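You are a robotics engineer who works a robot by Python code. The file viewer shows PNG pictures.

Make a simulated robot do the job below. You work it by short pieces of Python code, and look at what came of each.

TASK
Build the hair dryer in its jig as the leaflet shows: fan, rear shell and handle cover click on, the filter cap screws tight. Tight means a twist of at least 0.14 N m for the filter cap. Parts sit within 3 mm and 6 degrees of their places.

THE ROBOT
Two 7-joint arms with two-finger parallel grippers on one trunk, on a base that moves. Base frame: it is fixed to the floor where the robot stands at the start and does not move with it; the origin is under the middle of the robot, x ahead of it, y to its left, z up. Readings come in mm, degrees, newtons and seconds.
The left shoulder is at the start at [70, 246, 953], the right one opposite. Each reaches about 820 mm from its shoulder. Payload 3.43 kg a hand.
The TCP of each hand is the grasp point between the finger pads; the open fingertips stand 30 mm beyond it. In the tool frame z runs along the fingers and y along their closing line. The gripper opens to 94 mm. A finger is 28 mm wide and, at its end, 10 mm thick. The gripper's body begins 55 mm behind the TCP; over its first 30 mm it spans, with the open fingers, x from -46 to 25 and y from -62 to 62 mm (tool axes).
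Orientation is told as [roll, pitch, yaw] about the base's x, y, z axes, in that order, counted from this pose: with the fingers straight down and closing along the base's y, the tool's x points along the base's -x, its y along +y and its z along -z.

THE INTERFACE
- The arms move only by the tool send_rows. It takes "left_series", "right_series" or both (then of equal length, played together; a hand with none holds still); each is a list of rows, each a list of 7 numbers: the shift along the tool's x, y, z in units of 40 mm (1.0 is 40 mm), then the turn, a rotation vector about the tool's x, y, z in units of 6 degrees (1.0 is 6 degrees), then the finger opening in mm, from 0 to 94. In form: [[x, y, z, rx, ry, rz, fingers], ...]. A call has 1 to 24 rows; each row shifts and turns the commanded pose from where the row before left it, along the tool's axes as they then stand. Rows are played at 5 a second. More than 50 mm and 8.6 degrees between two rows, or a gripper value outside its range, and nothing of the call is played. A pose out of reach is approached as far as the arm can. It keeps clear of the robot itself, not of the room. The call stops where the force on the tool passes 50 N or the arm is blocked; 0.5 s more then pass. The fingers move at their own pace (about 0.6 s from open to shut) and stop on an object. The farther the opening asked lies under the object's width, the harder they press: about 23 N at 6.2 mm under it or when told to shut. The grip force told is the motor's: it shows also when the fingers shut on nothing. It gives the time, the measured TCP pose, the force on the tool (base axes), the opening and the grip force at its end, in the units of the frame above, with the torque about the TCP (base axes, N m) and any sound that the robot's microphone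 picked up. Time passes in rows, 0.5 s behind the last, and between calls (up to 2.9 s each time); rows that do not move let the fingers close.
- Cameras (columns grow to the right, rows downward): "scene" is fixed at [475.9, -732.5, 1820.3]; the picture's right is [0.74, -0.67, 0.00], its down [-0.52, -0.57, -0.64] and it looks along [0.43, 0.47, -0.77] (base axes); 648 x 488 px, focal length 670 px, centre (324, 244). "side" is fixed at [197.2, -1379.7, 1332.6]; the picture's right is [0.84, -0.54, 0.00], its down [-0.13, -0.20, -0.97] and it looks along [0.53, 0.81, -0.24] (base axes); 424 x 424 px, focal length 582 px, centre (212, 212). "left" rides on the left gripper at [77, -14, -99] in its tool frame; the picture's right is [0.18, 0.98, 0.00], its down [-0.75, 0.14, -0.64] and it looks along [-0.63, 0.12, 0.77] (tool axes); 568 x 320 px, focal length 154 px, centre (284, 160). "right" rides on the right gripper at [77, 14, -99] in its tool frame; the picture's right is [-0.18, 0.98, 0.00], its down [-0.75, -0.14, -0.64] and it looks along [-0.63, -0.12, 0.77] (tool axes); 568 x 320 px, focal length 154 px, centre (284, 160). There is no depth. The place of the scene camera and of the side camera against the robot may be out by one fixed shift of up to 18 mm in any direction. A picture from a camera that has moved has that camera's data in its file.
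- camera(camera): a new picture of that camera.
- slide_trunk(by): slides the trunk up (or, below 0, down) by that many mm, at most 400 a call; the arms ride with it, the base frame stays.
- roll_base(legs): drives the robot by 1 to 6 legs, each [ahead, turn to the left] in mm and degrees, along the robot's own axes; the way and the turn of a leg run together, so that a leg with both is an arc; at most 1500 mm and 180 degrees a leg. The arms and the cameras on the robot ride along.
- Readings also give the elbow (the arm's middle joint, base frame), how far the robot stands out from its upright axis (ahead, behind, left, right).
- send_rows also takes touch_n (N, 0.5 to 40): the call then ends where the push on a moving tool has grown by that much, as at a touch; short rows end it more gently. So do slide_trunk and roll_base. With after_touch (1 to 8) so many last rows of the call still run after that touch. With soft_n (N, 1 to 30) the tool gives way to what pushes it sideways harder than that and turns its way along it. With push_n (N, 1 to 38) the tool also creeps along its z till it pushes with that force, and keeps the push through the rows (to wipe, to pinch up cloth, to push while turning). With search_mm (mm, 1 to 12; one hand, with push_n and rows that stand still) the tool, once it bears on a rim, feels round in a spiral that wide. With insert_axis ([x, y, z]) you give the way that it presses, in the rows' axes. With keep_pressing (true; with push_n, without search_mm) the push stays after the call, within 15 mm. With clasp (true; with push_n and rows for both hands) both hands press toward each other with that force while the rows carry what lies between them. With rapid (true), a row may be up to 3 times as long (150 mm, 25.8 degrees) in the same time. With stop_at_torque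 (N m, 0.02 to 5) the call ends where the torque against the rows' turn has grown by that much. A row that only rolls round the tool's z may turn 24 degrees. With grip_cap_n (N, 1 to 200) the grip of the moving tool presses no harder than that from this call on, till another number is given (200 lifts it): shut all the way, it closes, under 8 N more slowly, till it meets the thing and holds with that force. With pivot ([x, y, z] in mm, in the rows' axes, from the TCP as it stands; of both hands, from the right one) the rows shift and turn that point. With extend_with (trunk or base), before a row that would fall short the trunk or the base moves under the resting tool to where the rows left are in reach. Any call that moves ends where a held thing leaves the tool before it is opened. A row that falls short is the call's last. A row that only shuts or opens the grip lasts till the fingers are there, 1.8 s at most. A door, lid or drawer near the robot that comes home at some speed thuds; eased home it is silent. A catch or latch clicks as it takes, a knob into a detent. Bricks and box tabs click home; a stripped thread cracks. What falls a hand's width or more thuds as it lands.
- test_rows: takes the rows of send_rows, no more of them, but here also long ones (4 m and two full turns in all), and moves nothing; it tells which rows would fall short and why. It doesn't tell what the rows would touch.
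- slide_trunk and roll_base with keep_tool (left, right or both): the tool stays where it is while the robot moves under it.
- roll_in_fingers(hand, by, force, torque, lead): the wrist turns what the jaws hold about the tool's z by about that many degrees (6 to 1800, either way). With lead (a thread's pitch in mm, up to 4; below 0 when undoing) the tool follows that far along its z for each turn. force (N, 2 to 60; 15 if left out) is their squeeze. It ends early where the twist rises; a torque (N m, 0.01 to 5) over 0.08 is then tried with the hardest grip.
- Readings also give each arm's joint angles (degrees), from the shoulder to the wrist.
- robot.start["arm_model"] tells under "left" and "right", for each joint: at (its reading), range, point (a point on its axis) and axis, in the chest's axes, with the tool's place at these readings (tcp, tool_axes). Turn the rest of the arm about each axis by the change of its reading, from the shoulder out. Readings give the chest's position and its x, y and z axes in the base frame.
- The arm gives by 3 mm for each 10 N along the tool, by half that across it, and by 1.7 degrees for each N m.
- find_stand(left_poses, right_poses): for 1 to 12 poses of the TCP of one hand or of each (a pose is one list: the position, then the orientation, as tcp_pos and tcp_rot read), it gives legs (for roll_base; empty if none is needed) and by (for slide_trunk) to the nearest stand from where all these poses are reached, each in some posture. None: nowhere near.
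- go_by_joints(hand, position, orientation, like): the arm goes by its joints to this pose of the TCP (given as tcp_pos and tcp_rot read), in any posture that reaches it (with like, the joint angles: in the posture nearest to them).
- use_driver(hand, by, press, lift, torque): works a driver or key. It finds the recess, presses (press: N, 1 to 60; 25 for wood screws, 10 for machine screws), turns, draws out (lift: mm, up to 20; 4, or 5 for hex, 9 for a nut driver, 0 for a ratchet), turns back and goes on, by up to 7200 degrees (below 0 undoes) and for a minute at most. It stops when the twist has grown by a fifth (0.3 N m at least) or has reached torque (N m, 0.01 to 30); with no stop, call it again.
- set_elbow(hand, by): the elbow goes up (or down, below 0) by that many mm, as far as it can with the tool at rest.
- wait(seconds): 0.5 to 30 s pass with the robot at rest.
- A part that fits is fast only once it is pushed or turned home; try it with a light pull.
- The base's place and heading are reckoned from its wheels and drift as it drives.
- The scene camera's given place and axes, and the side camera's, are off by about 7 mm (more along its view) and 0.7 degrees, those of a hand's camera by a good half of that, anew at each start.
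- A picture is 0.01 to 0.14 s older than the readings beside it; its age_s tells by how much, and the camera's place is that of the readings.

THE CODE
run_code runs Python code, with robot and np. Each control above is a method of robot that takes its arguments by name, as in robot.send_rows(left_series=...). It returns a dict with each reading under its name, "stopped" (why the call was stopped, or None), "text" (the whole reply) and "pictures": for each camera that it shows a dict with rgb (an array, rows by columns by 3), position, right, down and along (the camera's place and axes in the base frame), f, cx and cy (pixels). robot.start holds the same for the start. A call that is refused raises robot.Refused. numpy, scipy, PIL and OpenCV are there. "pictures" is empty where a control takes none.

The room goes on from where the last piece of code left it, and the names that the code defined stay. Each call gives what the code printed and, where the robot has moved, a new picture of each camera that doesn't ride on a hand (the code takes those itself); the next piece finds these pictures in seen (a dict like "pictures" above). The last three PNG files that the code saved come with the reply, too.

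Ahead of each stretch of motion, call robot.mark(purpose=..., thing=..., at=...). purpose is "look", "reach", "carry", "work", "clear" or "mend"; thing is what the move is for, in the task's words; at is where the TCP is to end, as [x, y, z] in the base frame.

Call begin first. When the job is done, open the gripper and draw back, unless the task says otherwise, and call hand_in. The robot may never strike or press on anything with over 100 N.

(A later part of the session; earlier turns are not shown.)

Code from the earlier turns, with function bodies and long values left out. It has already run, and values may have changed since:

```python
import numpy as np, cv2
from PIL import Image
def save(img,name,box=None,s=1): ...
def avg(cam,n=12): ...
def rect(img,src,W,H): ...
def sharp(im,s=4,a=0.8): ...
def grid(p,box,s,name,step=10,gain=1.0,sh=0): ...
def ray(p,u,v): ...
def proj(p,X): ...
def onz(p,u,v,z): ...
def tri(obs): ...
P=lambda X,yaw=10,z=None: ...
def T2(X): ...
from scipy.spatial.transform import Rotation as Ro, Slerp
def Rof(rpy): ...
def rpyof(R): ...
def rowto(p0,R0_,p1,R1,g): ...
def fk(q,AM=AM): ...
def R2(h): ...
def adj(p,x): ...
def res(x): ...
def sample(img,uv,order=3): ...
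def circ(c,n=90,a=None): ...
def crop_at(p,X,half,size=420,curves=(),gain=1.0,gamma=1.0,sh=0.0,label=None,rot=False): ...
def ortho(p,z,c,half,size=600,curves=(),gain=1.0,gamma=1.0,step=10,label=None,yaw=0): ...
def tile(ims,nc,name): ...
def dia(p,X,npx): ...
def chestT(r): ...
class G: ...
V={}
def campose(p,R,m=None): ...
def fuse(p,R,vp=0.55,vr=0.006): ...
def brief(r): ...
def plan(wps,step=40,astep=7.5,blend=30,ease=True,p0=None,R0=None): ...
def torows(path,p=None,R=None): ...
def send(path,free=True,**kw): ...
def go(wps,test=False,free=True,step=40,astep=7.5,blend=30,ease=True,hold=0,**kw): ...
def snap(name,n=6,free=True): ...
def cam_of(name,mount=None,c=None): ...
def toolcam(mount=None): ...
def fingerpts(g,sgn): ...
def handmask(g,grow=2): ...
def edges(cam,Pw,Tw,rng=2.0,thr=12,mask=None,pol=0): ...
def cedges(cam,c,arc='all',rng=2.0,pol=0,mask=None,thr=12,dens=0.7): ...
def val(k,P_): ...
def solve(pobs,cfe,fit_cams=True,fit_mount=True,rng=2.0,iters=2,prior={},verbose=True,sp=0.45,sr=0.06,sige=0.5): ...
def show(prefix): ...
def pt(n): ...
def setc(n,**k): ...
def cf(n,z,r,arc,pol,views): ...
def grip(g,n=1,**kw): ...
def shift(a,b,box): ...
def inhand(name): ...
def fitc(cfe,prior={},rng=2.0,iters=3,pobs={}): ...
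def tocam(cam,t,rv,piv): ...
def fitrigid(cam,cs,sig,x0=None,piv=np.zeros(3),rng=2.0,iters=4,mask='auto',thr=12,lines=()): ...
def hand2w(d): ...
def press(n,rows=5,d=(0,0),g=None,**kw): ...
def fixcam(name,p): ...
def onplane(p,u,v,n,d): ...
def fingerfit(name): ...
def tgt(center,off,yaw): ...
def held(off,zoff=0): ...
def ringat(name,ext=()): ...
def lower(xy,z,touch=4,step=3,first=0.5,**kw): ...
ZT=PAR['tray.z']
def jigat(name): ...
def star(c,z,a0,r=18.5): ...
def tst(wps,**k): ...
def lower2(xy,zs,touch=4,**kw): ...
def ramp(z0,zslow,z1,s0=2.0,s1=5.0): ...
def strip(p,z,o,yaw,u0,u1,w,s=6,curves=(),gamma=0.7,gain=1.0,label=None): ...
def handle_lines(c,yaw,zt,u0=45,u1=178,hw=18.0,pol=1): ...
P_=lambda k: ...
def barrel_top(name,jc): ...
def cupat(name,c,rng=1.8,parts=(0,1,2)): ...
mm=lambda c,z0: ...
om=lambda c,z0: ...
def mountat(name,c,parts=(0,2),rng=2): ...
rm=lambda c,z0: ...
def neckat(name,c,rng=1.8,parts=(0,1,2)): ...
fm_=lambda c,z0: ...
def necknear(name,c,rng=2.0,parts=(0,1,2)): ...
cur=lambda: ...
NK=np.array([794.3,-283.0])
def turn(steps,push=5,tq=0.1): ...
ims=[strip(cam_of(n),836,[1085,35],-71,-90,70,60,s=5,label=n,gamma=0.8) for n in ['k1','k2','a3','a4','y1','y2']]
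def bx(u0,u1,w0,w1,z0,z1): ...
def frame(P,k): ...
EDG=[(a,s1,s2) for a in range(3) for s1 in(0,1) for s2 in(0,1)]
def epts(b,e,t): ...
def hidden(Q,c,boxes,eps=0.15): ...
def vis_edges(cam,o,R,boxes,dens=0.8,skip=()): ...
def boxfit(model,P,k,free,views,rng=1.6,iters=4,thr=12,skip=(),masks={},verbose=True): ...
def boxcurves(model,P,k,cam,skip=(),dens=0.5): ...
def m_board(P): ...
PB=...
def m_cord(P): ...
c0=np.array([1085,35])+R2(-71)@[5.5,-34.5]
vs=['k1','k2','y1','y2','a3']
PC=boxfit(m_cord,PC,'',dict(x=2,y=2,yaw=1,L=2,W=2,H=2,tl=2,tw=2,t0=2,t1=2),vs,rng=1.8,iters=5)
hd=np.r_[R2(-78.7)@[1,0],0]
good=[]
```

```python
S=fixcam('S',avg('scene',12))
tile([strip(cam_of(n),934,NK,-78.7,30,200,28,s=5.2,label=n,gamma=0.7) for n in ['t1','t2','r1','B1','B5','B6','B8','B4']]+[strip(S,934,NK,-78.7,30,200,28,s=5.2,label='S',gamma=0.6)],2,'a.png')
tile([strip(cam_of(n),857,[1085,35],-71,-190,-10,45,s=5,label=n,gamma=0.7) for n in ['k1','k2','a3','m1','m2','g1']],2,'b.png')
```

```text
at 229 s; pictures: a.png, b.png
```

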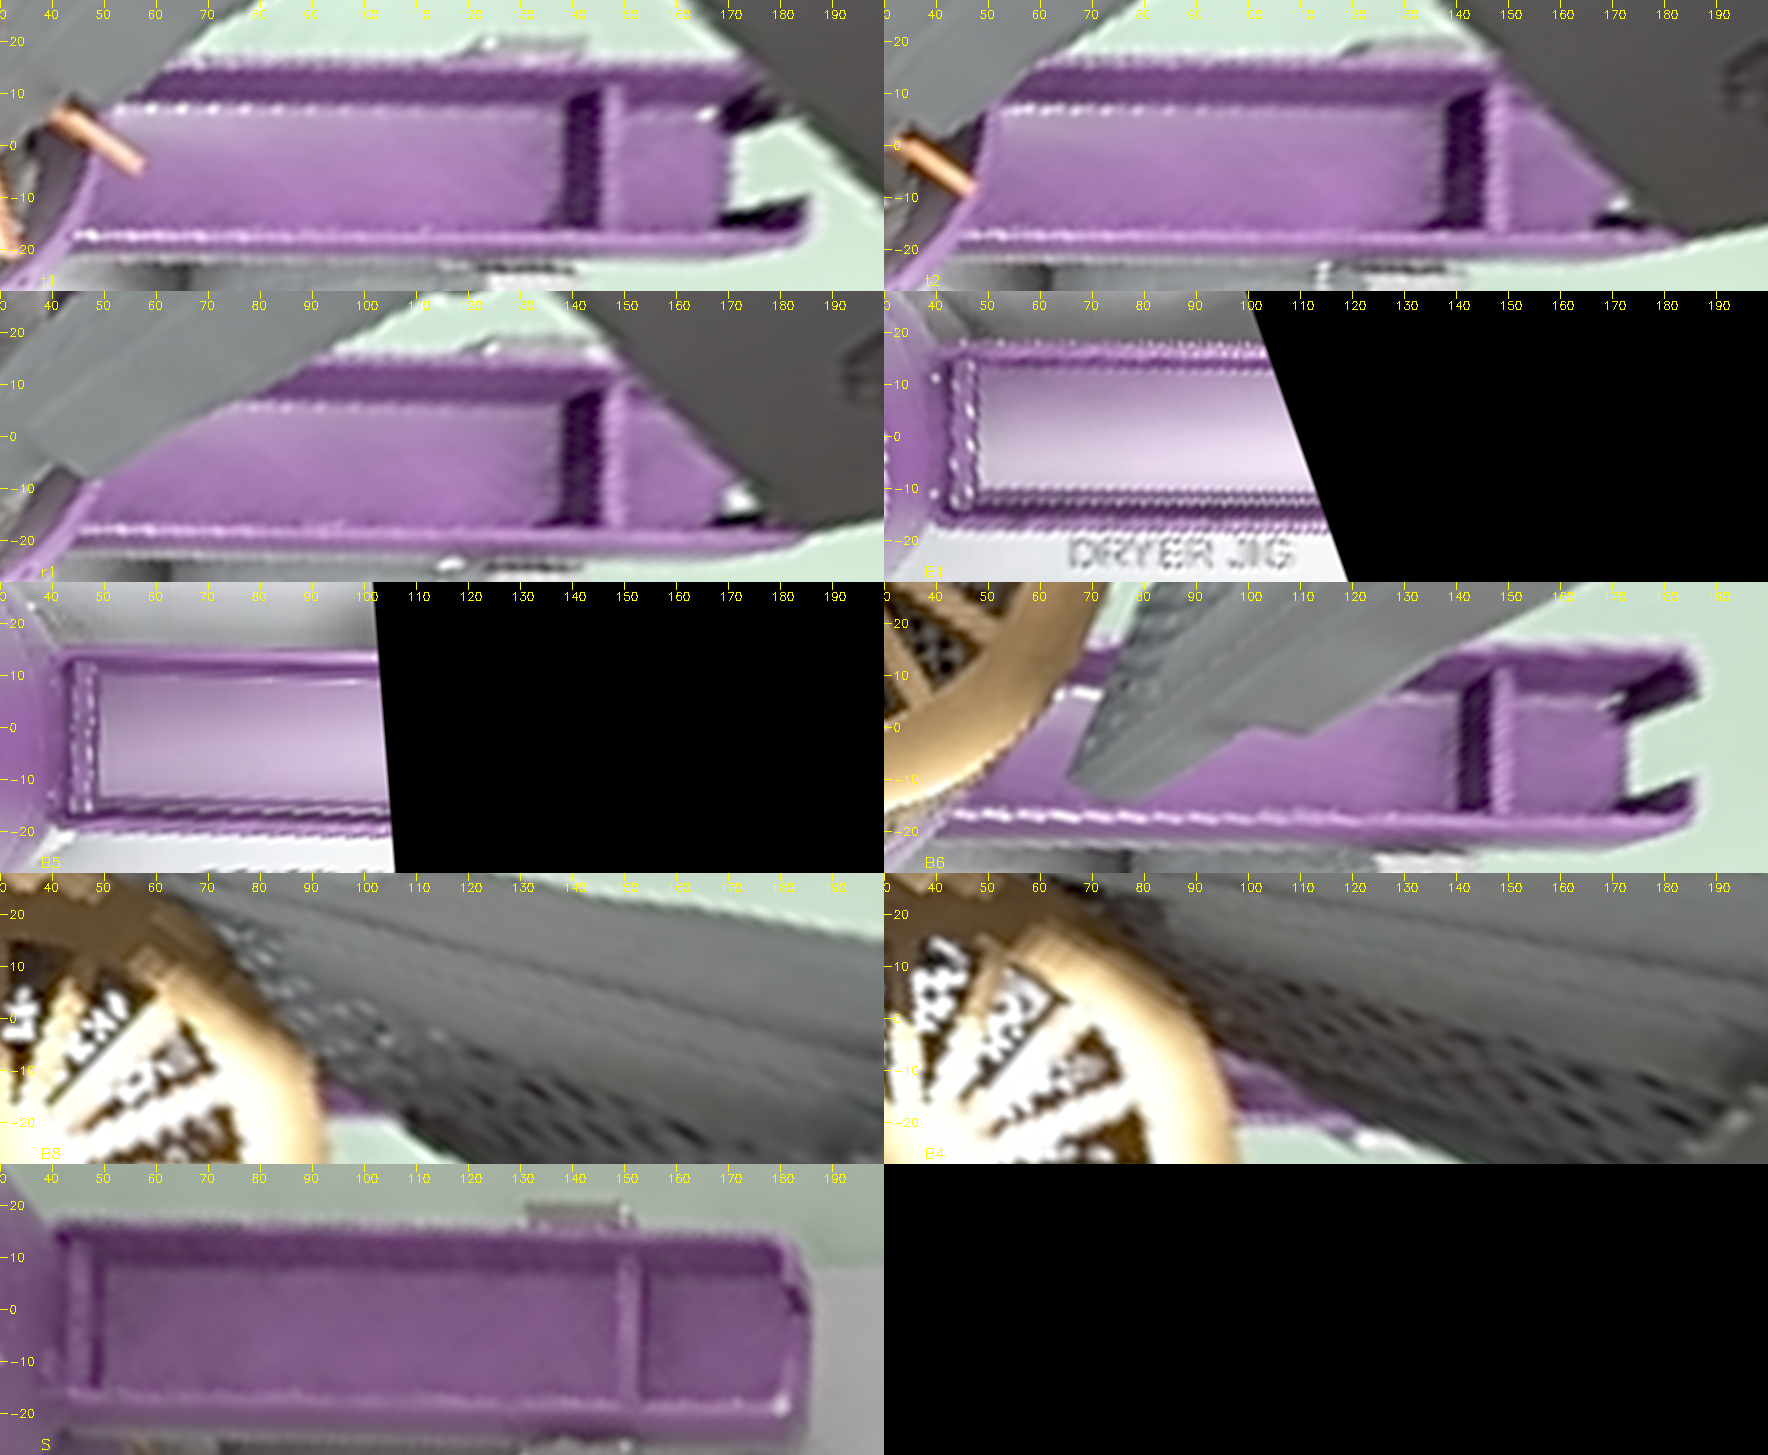

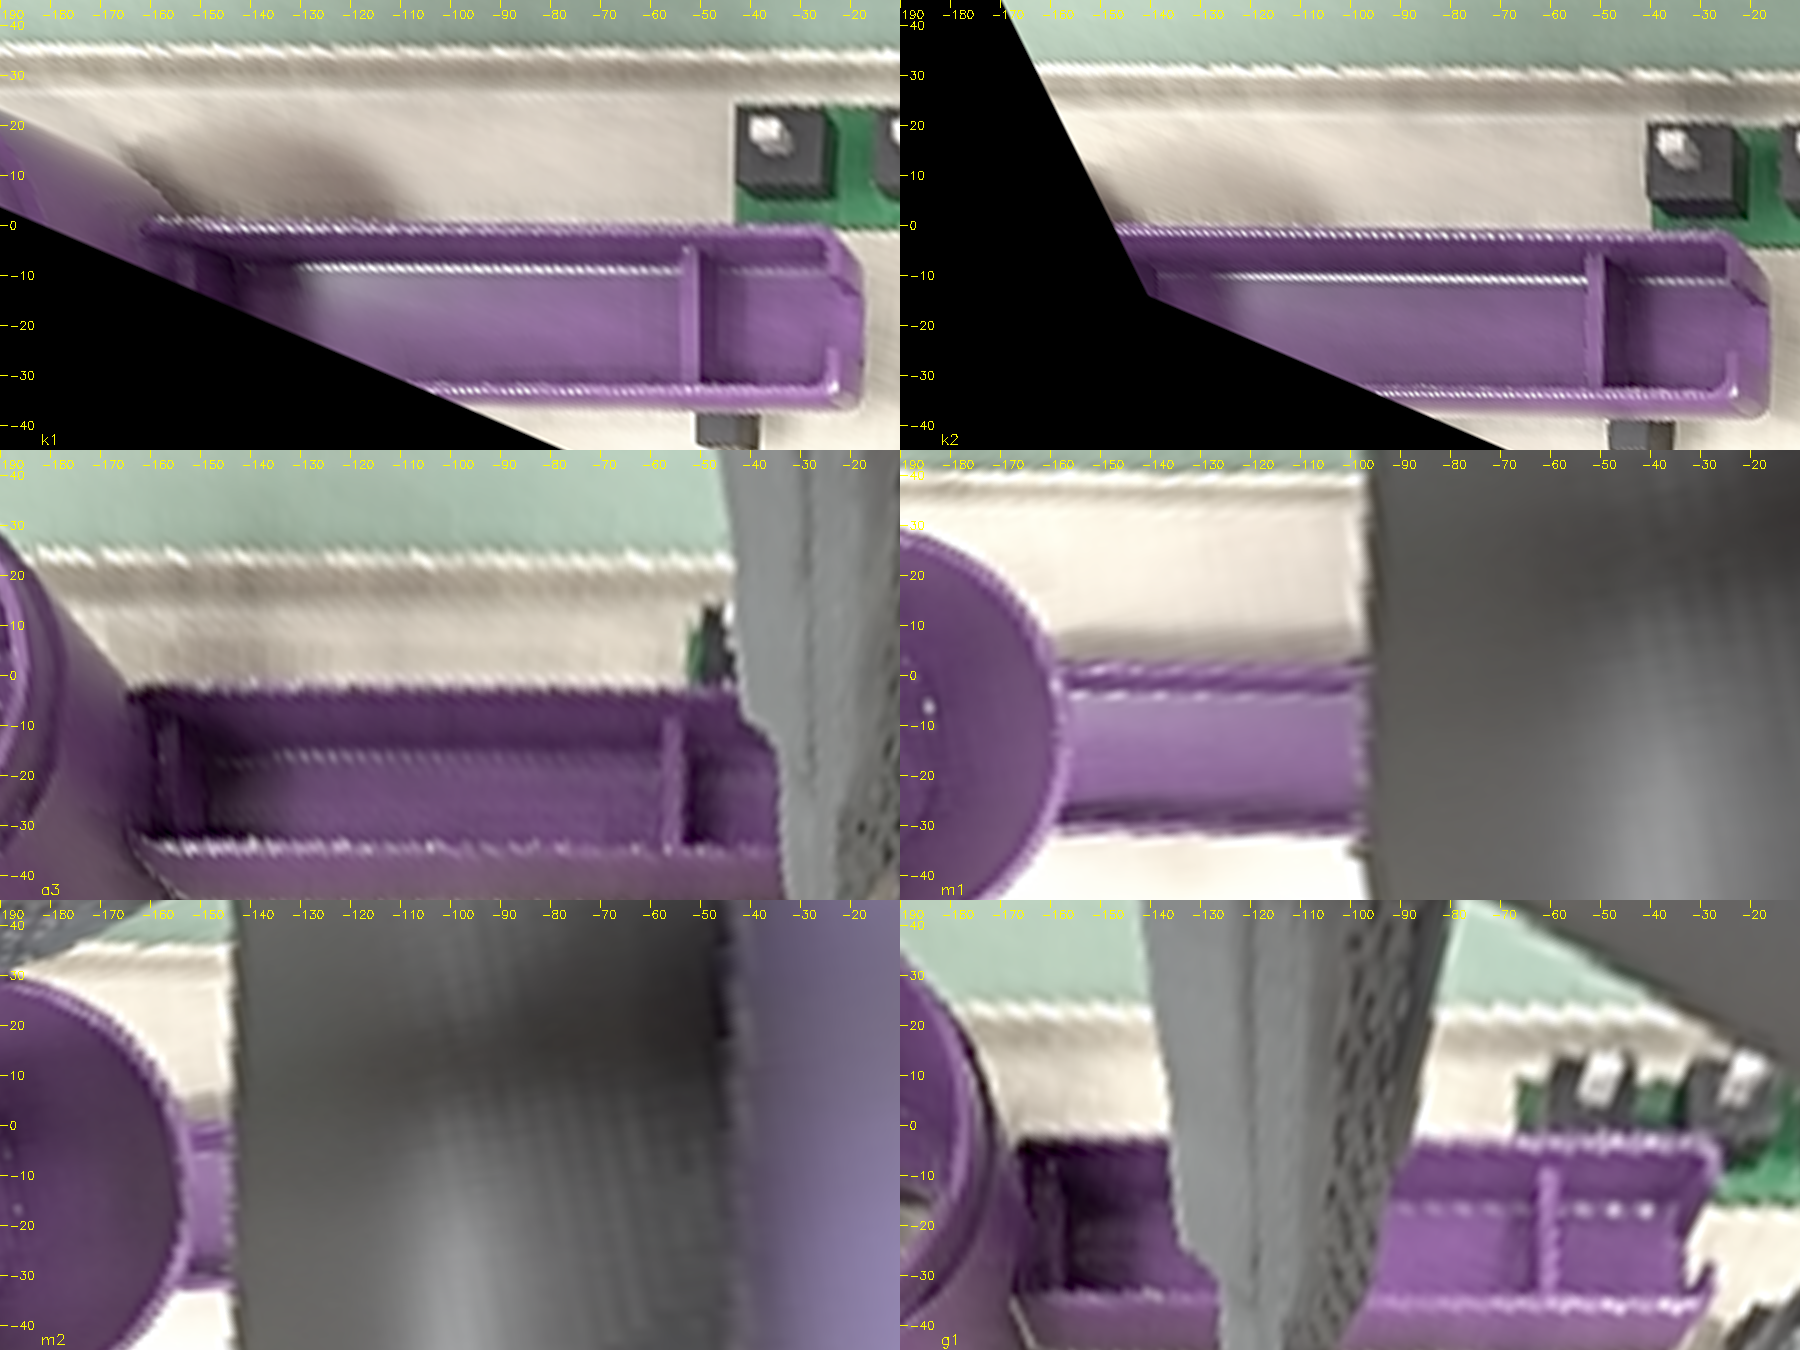

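```python
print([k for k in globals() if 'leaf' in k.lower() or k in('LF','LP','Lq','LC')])
A_=np.array([989,-234,820.]);B_=np.array([1135,-207,1082.])
S=fixcam('S',avg('scene',16));D=fixcam('D',avg('side',16))
cs=[tri([(S,*a),(D,*b)])[0] for a,b in [((408,131),(268,165)),((352,286),(228,272)),((571,413),(375,325))]]
print(cs)
TL,BL,BR=cs
def leaf(cam,u0,u1,v0,v1,W=900):
    H=int(W*(v1-v0)*np.linalg.norm(TL-BL)/((u1-u0)*np.linalg.norm(BR-BL)))
    U=np.linspace(u0,u1,W);Vv=np.linspace(v1,v0,H)
    Pw=BL+U[None,:,None]*(BR-BL)+Vv[:,None,None]*(TL-BL)
    m=proj(cam,Pw).astype(np.float32)-0.5
    return np.clip(cv2.remap(np.asarray(cam['rgb'],np.float32),m[...,0],m[...,1],cv2.INTER_CUBIC),0,255).astype(np.uint8)
sc=[]
for n in V:
    if (n.startswith('h') and n[1:] in V) or n=='tool': continue
    cam=cam_of(n);Q=np.array([BL+u*(BR-BL)+v*(TL-BL) for u in(0.03,0.2) for v in(0.03,0.22)])
    if ((Q-cam['position'])@cam['along']).min()<20: continue
    uv=proj(cam,Q);m=handmask(cam['g'],0)
    if all(0<=u<568 and 0<=v<320 and not m[int(v),int(u)] for u,v in uv): sc.append((cv2.contourArea(uv[[0,1,3,2]].astype(np.float32)),n))
sc.sort(reverse=True);print(sc[:8])
tile([leaf(S,0,1,0,0.26,1800)]+[leaf(cam_of(n),0,1,0,0.26,1800) for _,n in sc[:3]],1,'a.png')
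```

```text
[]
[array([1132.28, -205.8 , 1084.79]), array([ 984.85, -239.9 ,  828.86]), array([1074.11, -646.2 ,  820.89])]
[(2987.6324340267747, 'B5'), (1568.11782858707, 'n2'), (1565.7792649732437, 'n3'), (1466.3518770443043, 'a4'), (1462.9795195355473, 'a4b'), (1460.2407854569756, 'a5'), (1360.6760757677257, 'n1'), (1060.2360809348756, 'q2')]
at 229 s; pictures: a.png
```

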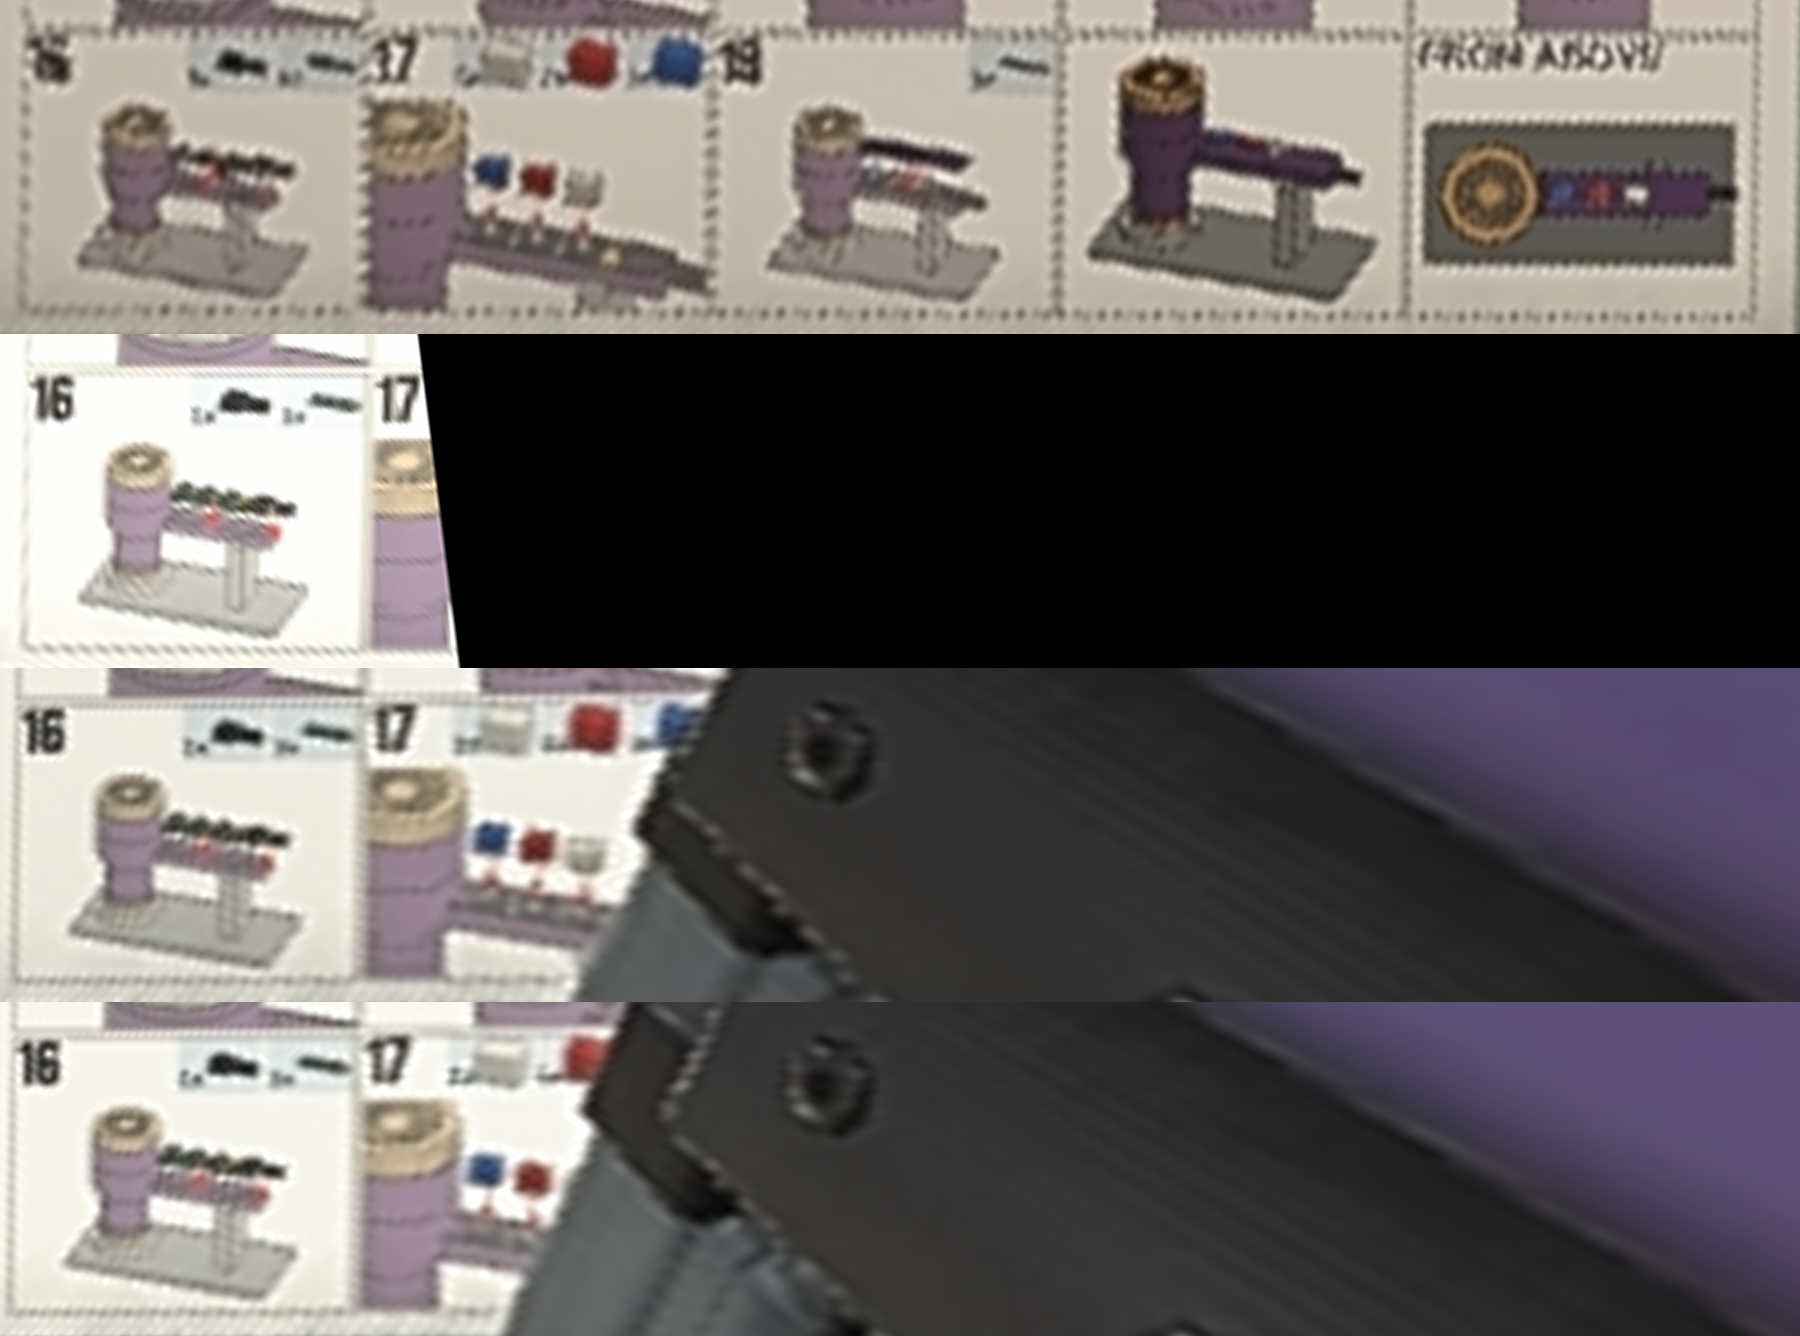

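```python
BDp=np.array([PB['x'],PB['y']])
def H_(u,w=0,yaw=-79.3): return NK+R2(yaw)@[u,w]
wps=[([795,-281,1055],[0,0,-125],93),([850,-170,1045],[0,0,-45],60),([1000,-10,985],[0,0,45],30),([*BDp,925],[0,0,105],26),([*BDp,885],[0,0,108.6],26)]
path=plan(wps,astep=8.4,blend=35);print(len(path))
def longtest(path,n=24):
    sub=[path[i] for i in np.linspace(0,len(path)-1,min(n,len(path))).round().astype(int)]
    return robot.test_rows(left_series=torows(sub))['text']
print(longtest(path))
for u in(61,92,166):
    w2=wps+[([*BDp,863],None,None),([*BDp,930],None,None),([930,-170,1010],[0,0,104],None),([*H_(u+20,50),1010],[0,0,101],None),([*H_(u),1000],[0,0,100.7],None),([*H_(u),966],None,None)]
    print(u,longtest(plan(w2,astep=8.4,blend=35)))
```

```text
32
every row is in reach
61 left hand would fall short: row 19, 20, 21, 22, 23, 24 (row 19: joint 2, 3 at its end (1 is at the shoulder); short by 3.0 mm and 0.0 degrees; another posture of the arm reaches the last pose; with extend_with the robot looks for a place from which the rows are in reach)
92 left hand would fall short: row 19, 20, 21, 22, 23, 24 (row 19: joint 2, 3 at its end (1 is at the shoulder); short by 32.0 mm and 1.0 degrees; another posture of the arm reaches the last pose; with extend_with the robot looks for a place from which the rows are in reach)
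166 left hand would fall short: row 19, 20, 21, 22, 23, 24 (row 19: joint 2, 3 at its end (1 is at the shoulder); short by 63.0 mm and 1.0 degrees; another posture of the arm reaches the last pose; with extend_with the robot looks for a place from which the rows are in reach)
at 229 s; pictures: scene, side
```

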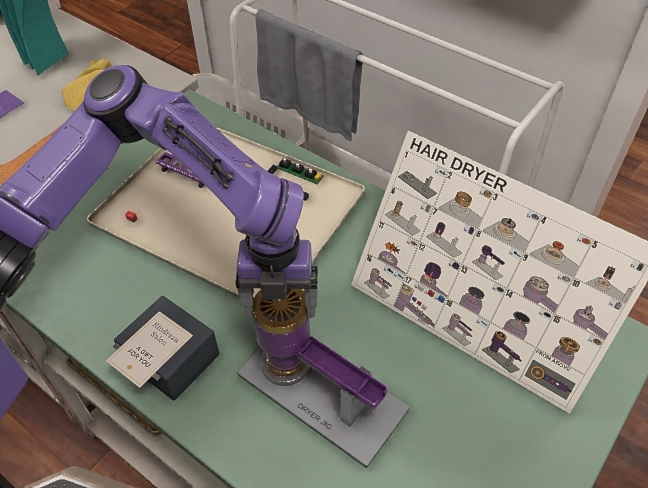

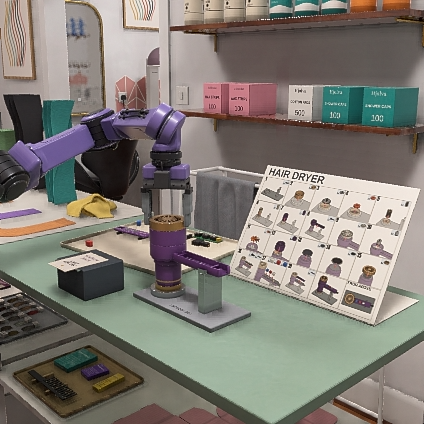

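```python
def trial(y1,y2,name,us=(61,92,166)):
    y0=-133
    wps=[([795,-281,1055],[0,0,y0+(y1-y0)*0.05],93),([850,-170,1045],[0,0,y0+(y1-y0)*0.35],60),([1000,-10,985],[0,0,y0+(y1-y0)*0.75],30),([*BDp,925],[0,0,y1],26),([*BDp,863],[0,0,y1],26)]
    print(name,'pick',longtest(plan(wps,astep=8.4,blend=35)))
    for u in us:
        w2=wps+[([*BDp,930],None,None),([930,-170,1010],[0,0,(y1+y2)/2],None),([*H_(u+20,50),1010],[0,0,y2],None),([*H_(u),1000],[0,0,y2],None),([*H_(u),966],None,None)]
        print('  ',u,longtest(plan(w2,astep=8.4,blend=35)))
trial(-251.4,-259.3,'neg')
trial(-71.4,-79.3,'plain')
```

```text
neg pick left hand would fall short: row 15, 16, 17 (row 15: joint 7 at its end (1 is at the shoulder); short by 21.0 mm and 5.0 degrees; another posture of the arm reaches the last pose; with extend_with the robot looks for a place from which the rows are in reach)
   61 left hand would fall short: row 11, 12, 13, 14 (row 11: joint 7 at its end (1 is at the shoulder); short by 29.0 mm and 7.0 degrees; another posture of the arm reaches the last pose; with extend_with the robot looks for a place from which the rows are in reach)
   92 left hand would fall short: row 11, 12, 13, 14 (row 11: joint 7 at its end (1 is at the shoulder); short by 51.0 mm and 8.0 degrees; another posture of the arm reaches the last pose; with extend_with the robot looks for a place from which the rows are in reach)
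   166 left hand would fall short: row 10, 11, 12, 13 (row 10: joint 7 at its end (1 is at the shoulder); short by 21.0 mm and 4.0 degrees; another posture of the arm reaches the last pose; with extend_with the robot looks for a place from which the rows are in reach)
plain pick every row is in reach
   61 every row is in reach
   92 every row is in reach
   166 every row is in reach
at 229 s; pictures: scene, side
```

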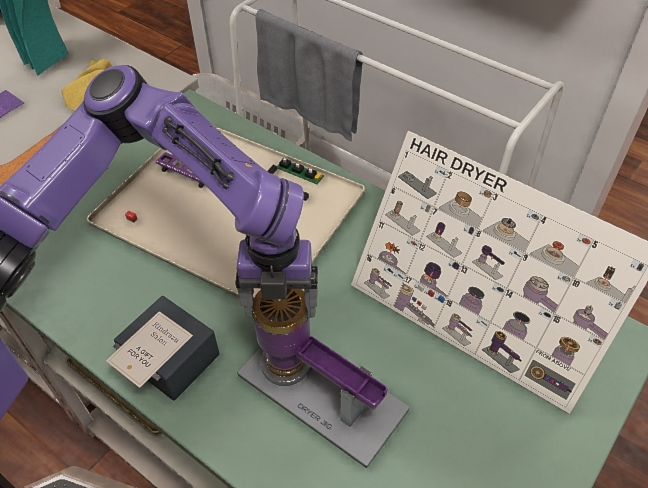

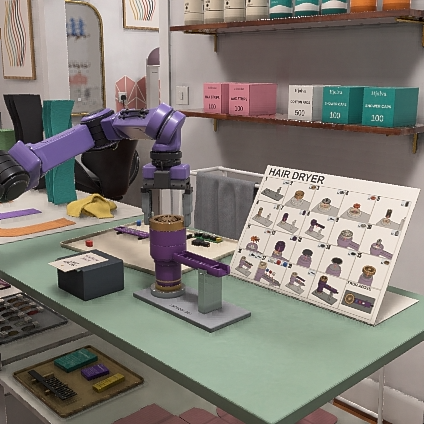

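```python
gp=BDp+R2(PB['yaw'])@[PB['p']-1,0]
robot.mark(purpose='clear',thing='filter cap',at=[794.5,-282,1055])
send([(G.p.copy(),G.R.copy(),93)],free=False)
robot.mark(purpose='reach',thing='switch board',at=[*map(float,gp),863])
yb=PB['yaw']
wps=[([795,-281.3,1058],[0,0,-131],93),([880,-160,1035],[0,0,-108],60),([1040,-20,965],[0,0,-80],26),([*gp,920],[0,0,yb],26),([*gp,884],[0,0,yb],26)]
print(tst(wps+[([*gp,863],None,None)],blend=35))
r=go(wps,test=True,hold=2,blend=35)
if r:
    snap('C1')
    PB['t']=2.5;PB['W']=28.5;PB['u0']=-43.5;PB['u1']=55
    P1=boxfit(m_board,PB,'',dict(x=2,y=2,z=0.5,yaw=1),['C1'],rng=1.5)
    cam=cam_of('C1')
    tile([crop_at(cam,[*BDp,833],60,800,gamma=0.7,curves=boxcurves(m_board,P1,'',cam)),crop_at(cam,[*BDp,833],60,800,gamma=0.7)],2,'a.png')
```

```text
t 230.0 stop None | tcp [795.0, -281.6, 1022.7] [0.3, -0.1, -133.8] | est [ 794.9 -281.3 1022.8] [   0.3    0.1 -133.2] | F [0.0, -0.9, 0.2] T [-0.03, -0.01, 0.02] | w 93.1 gf 0.1 | q [144.7, 68.2, 47.8, 107.1, -32.0, -115.5, -2.3] elb [784.8, 53.7, 1173.6] chest 1082.0
  >> left joints allow a turn about the tool's z of: [180.0, -260.0]
every row is in reach
t 234.5 stop stopped in row 16 (left hand): the force on the tool passed its limit at 58 N (the readings are from after the stop); the commanded pose is now the measured one | tcp [1099.1, 4.8, 946.3] [-3.9, -2.2, -72.8] | est [1099.1    4.8  946.3] [ -3.9  -2.2 -72.8] | F [-3.6, -1.8, 5.5] T [-0.05, 0.23, 0.06] | w 79.9 gf 22.6 | q [143.0, 83.0, 36.8, 44.0, -42.1, -117.6, -13.8] elb [783.5, 98.3, 1111.7] chest 1083.0
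  >> left joints allow a turn about the tool's z of: [160.0, -190.0]
  >> stops so far: 1, the hardest at 58 N
  >> stopped in row 16 (left hand): the force on the tool passed its limit at 58 N (the readings are from after the stop); the commanded pose is now the measured one
C1 cam-based tcp [1099.1    4.   944.9] [ -3.93  -2.15 -72.51] est [1099.1    4.4  945.6]
{'x': (1104.57, 0.1), 'y': (54.91, 0.09), 'z': (823.31, 0.41), 'yaw': (-71.57, 0.16)} n 123 mad 0.31
at 235 s; hardest force stop 58 N; pictures: scene, side, a.png
```

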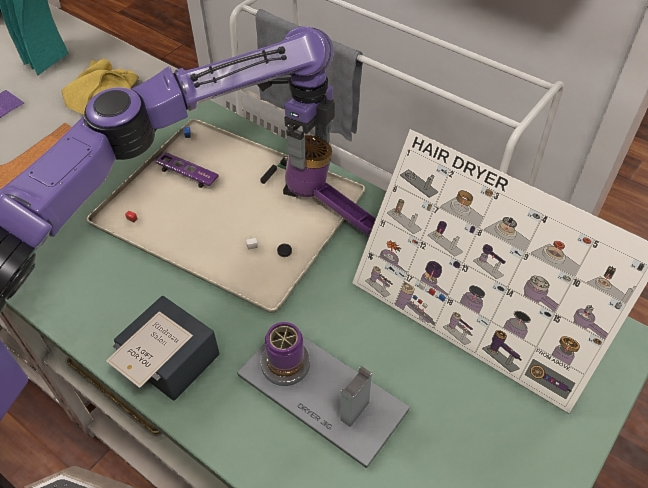

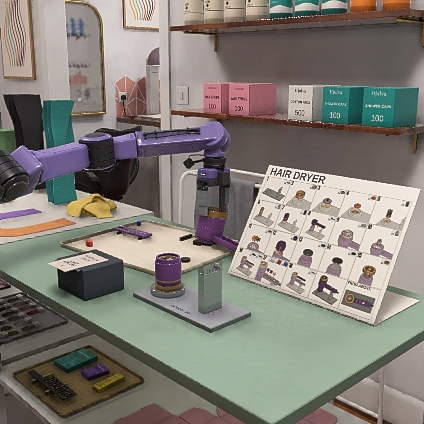

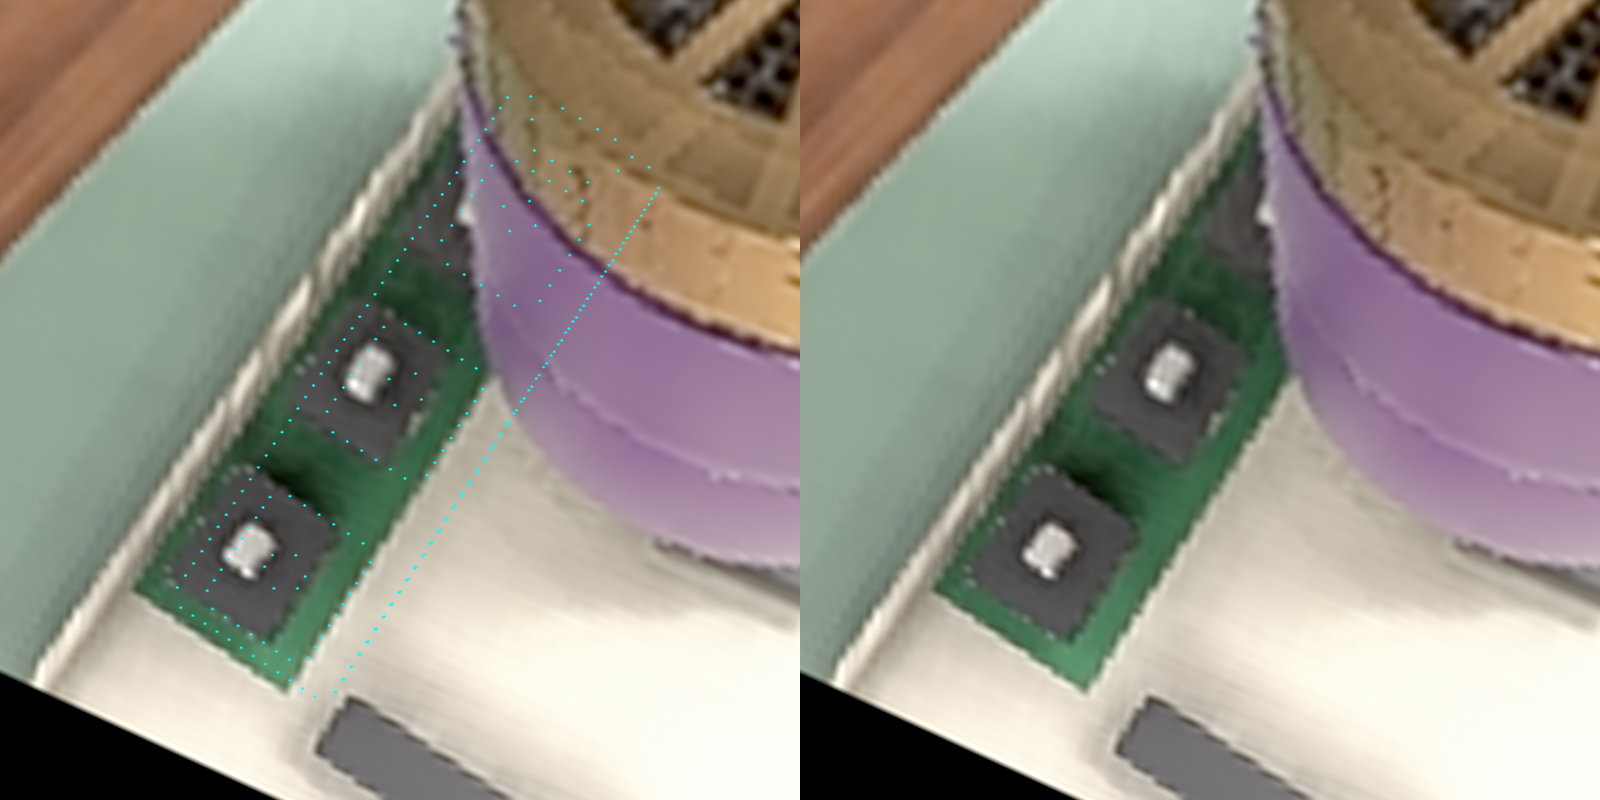

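```python
print(G.r['text'])
S1=fixcam('S',avg('scene',16));D1=fixcam('D',avg('side',16))
Image.fromarray(np.asarray(V['C1']['rgb']).astype(np.uint8)).resize((1704,960),Image.BICUBIC).save('a.png')
tile([crop_at(S1,[1100,-50,870],150,900,gamma=0.7),crop_at(D1,[1100,-50,870],150,900,gamma=0.7)],2,'b.png')
tile([crop_at(S1,[*NK,880],70,600,gamma=0.7),crop_at(D1,[*NK,880],70,600,gamma=0.7),crop_at(cam_of('C1'),[*NK,880],70,600,gamma=0.7)],3,'c.png')
```

```text
time: 234.5
left_tcp_pos: [1099.1, 4.8, 946.3]
left_tcp_rot: [-3.9, -2.2, -72.8]
left_contact_force: [-3.6, -1.8, 5.5]
left_torque: [-0.05, 0.23, 0.06]
left_gripper_width: 79.9
left_finger_force: 22.6
left_joint angles: [143.0, 83.0, 36.8, 44.0, -42.1, -117.6, -13.8]
left_elbow: [783.5, 98.3, 1111.7]
right_tcp_pos: [306.5, -415.1, 1341.4]
right_tcp_rot: [0.1, 0.0, -60.6]
right_contact_force: [0.2, -0.1, -0.4]
right_torque: [0.03, 0.02, 0.01]
right_gripper_width: 94.0
right_finger_force: 0.1
right_joint angles: [169.5, 23.3, 59.2, 75.0, 49.3, -162.6, 121.1]
right_elbow: [33.1, -338.6, 1350.6]
left joints allow a turn about the tool's z of: [160.0, -190.0]
trunk travel left (down, up): [-663.0, 177.0]
robot x, y, heading: [258.0, -56.8, -60.6]
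stands out: [403.0, 272.0, 829.0, 419.0]
chest position: [262.9, -57.9, 1083.0]
chest axes: [[0.4886, -0.8725, 0.0], [0.8725, 0.4886, 0.0012], [-0.001, -0.0006, 1.0]]
stops so far: 1, the hardest at 58 N
stopped in row 16 (left hand): the force on the tool passed its limit at 58 N (the readings are from after the stop); the commanded pose is now the measured one
at 235 s; pictures: a.png, b.png, c.png
```

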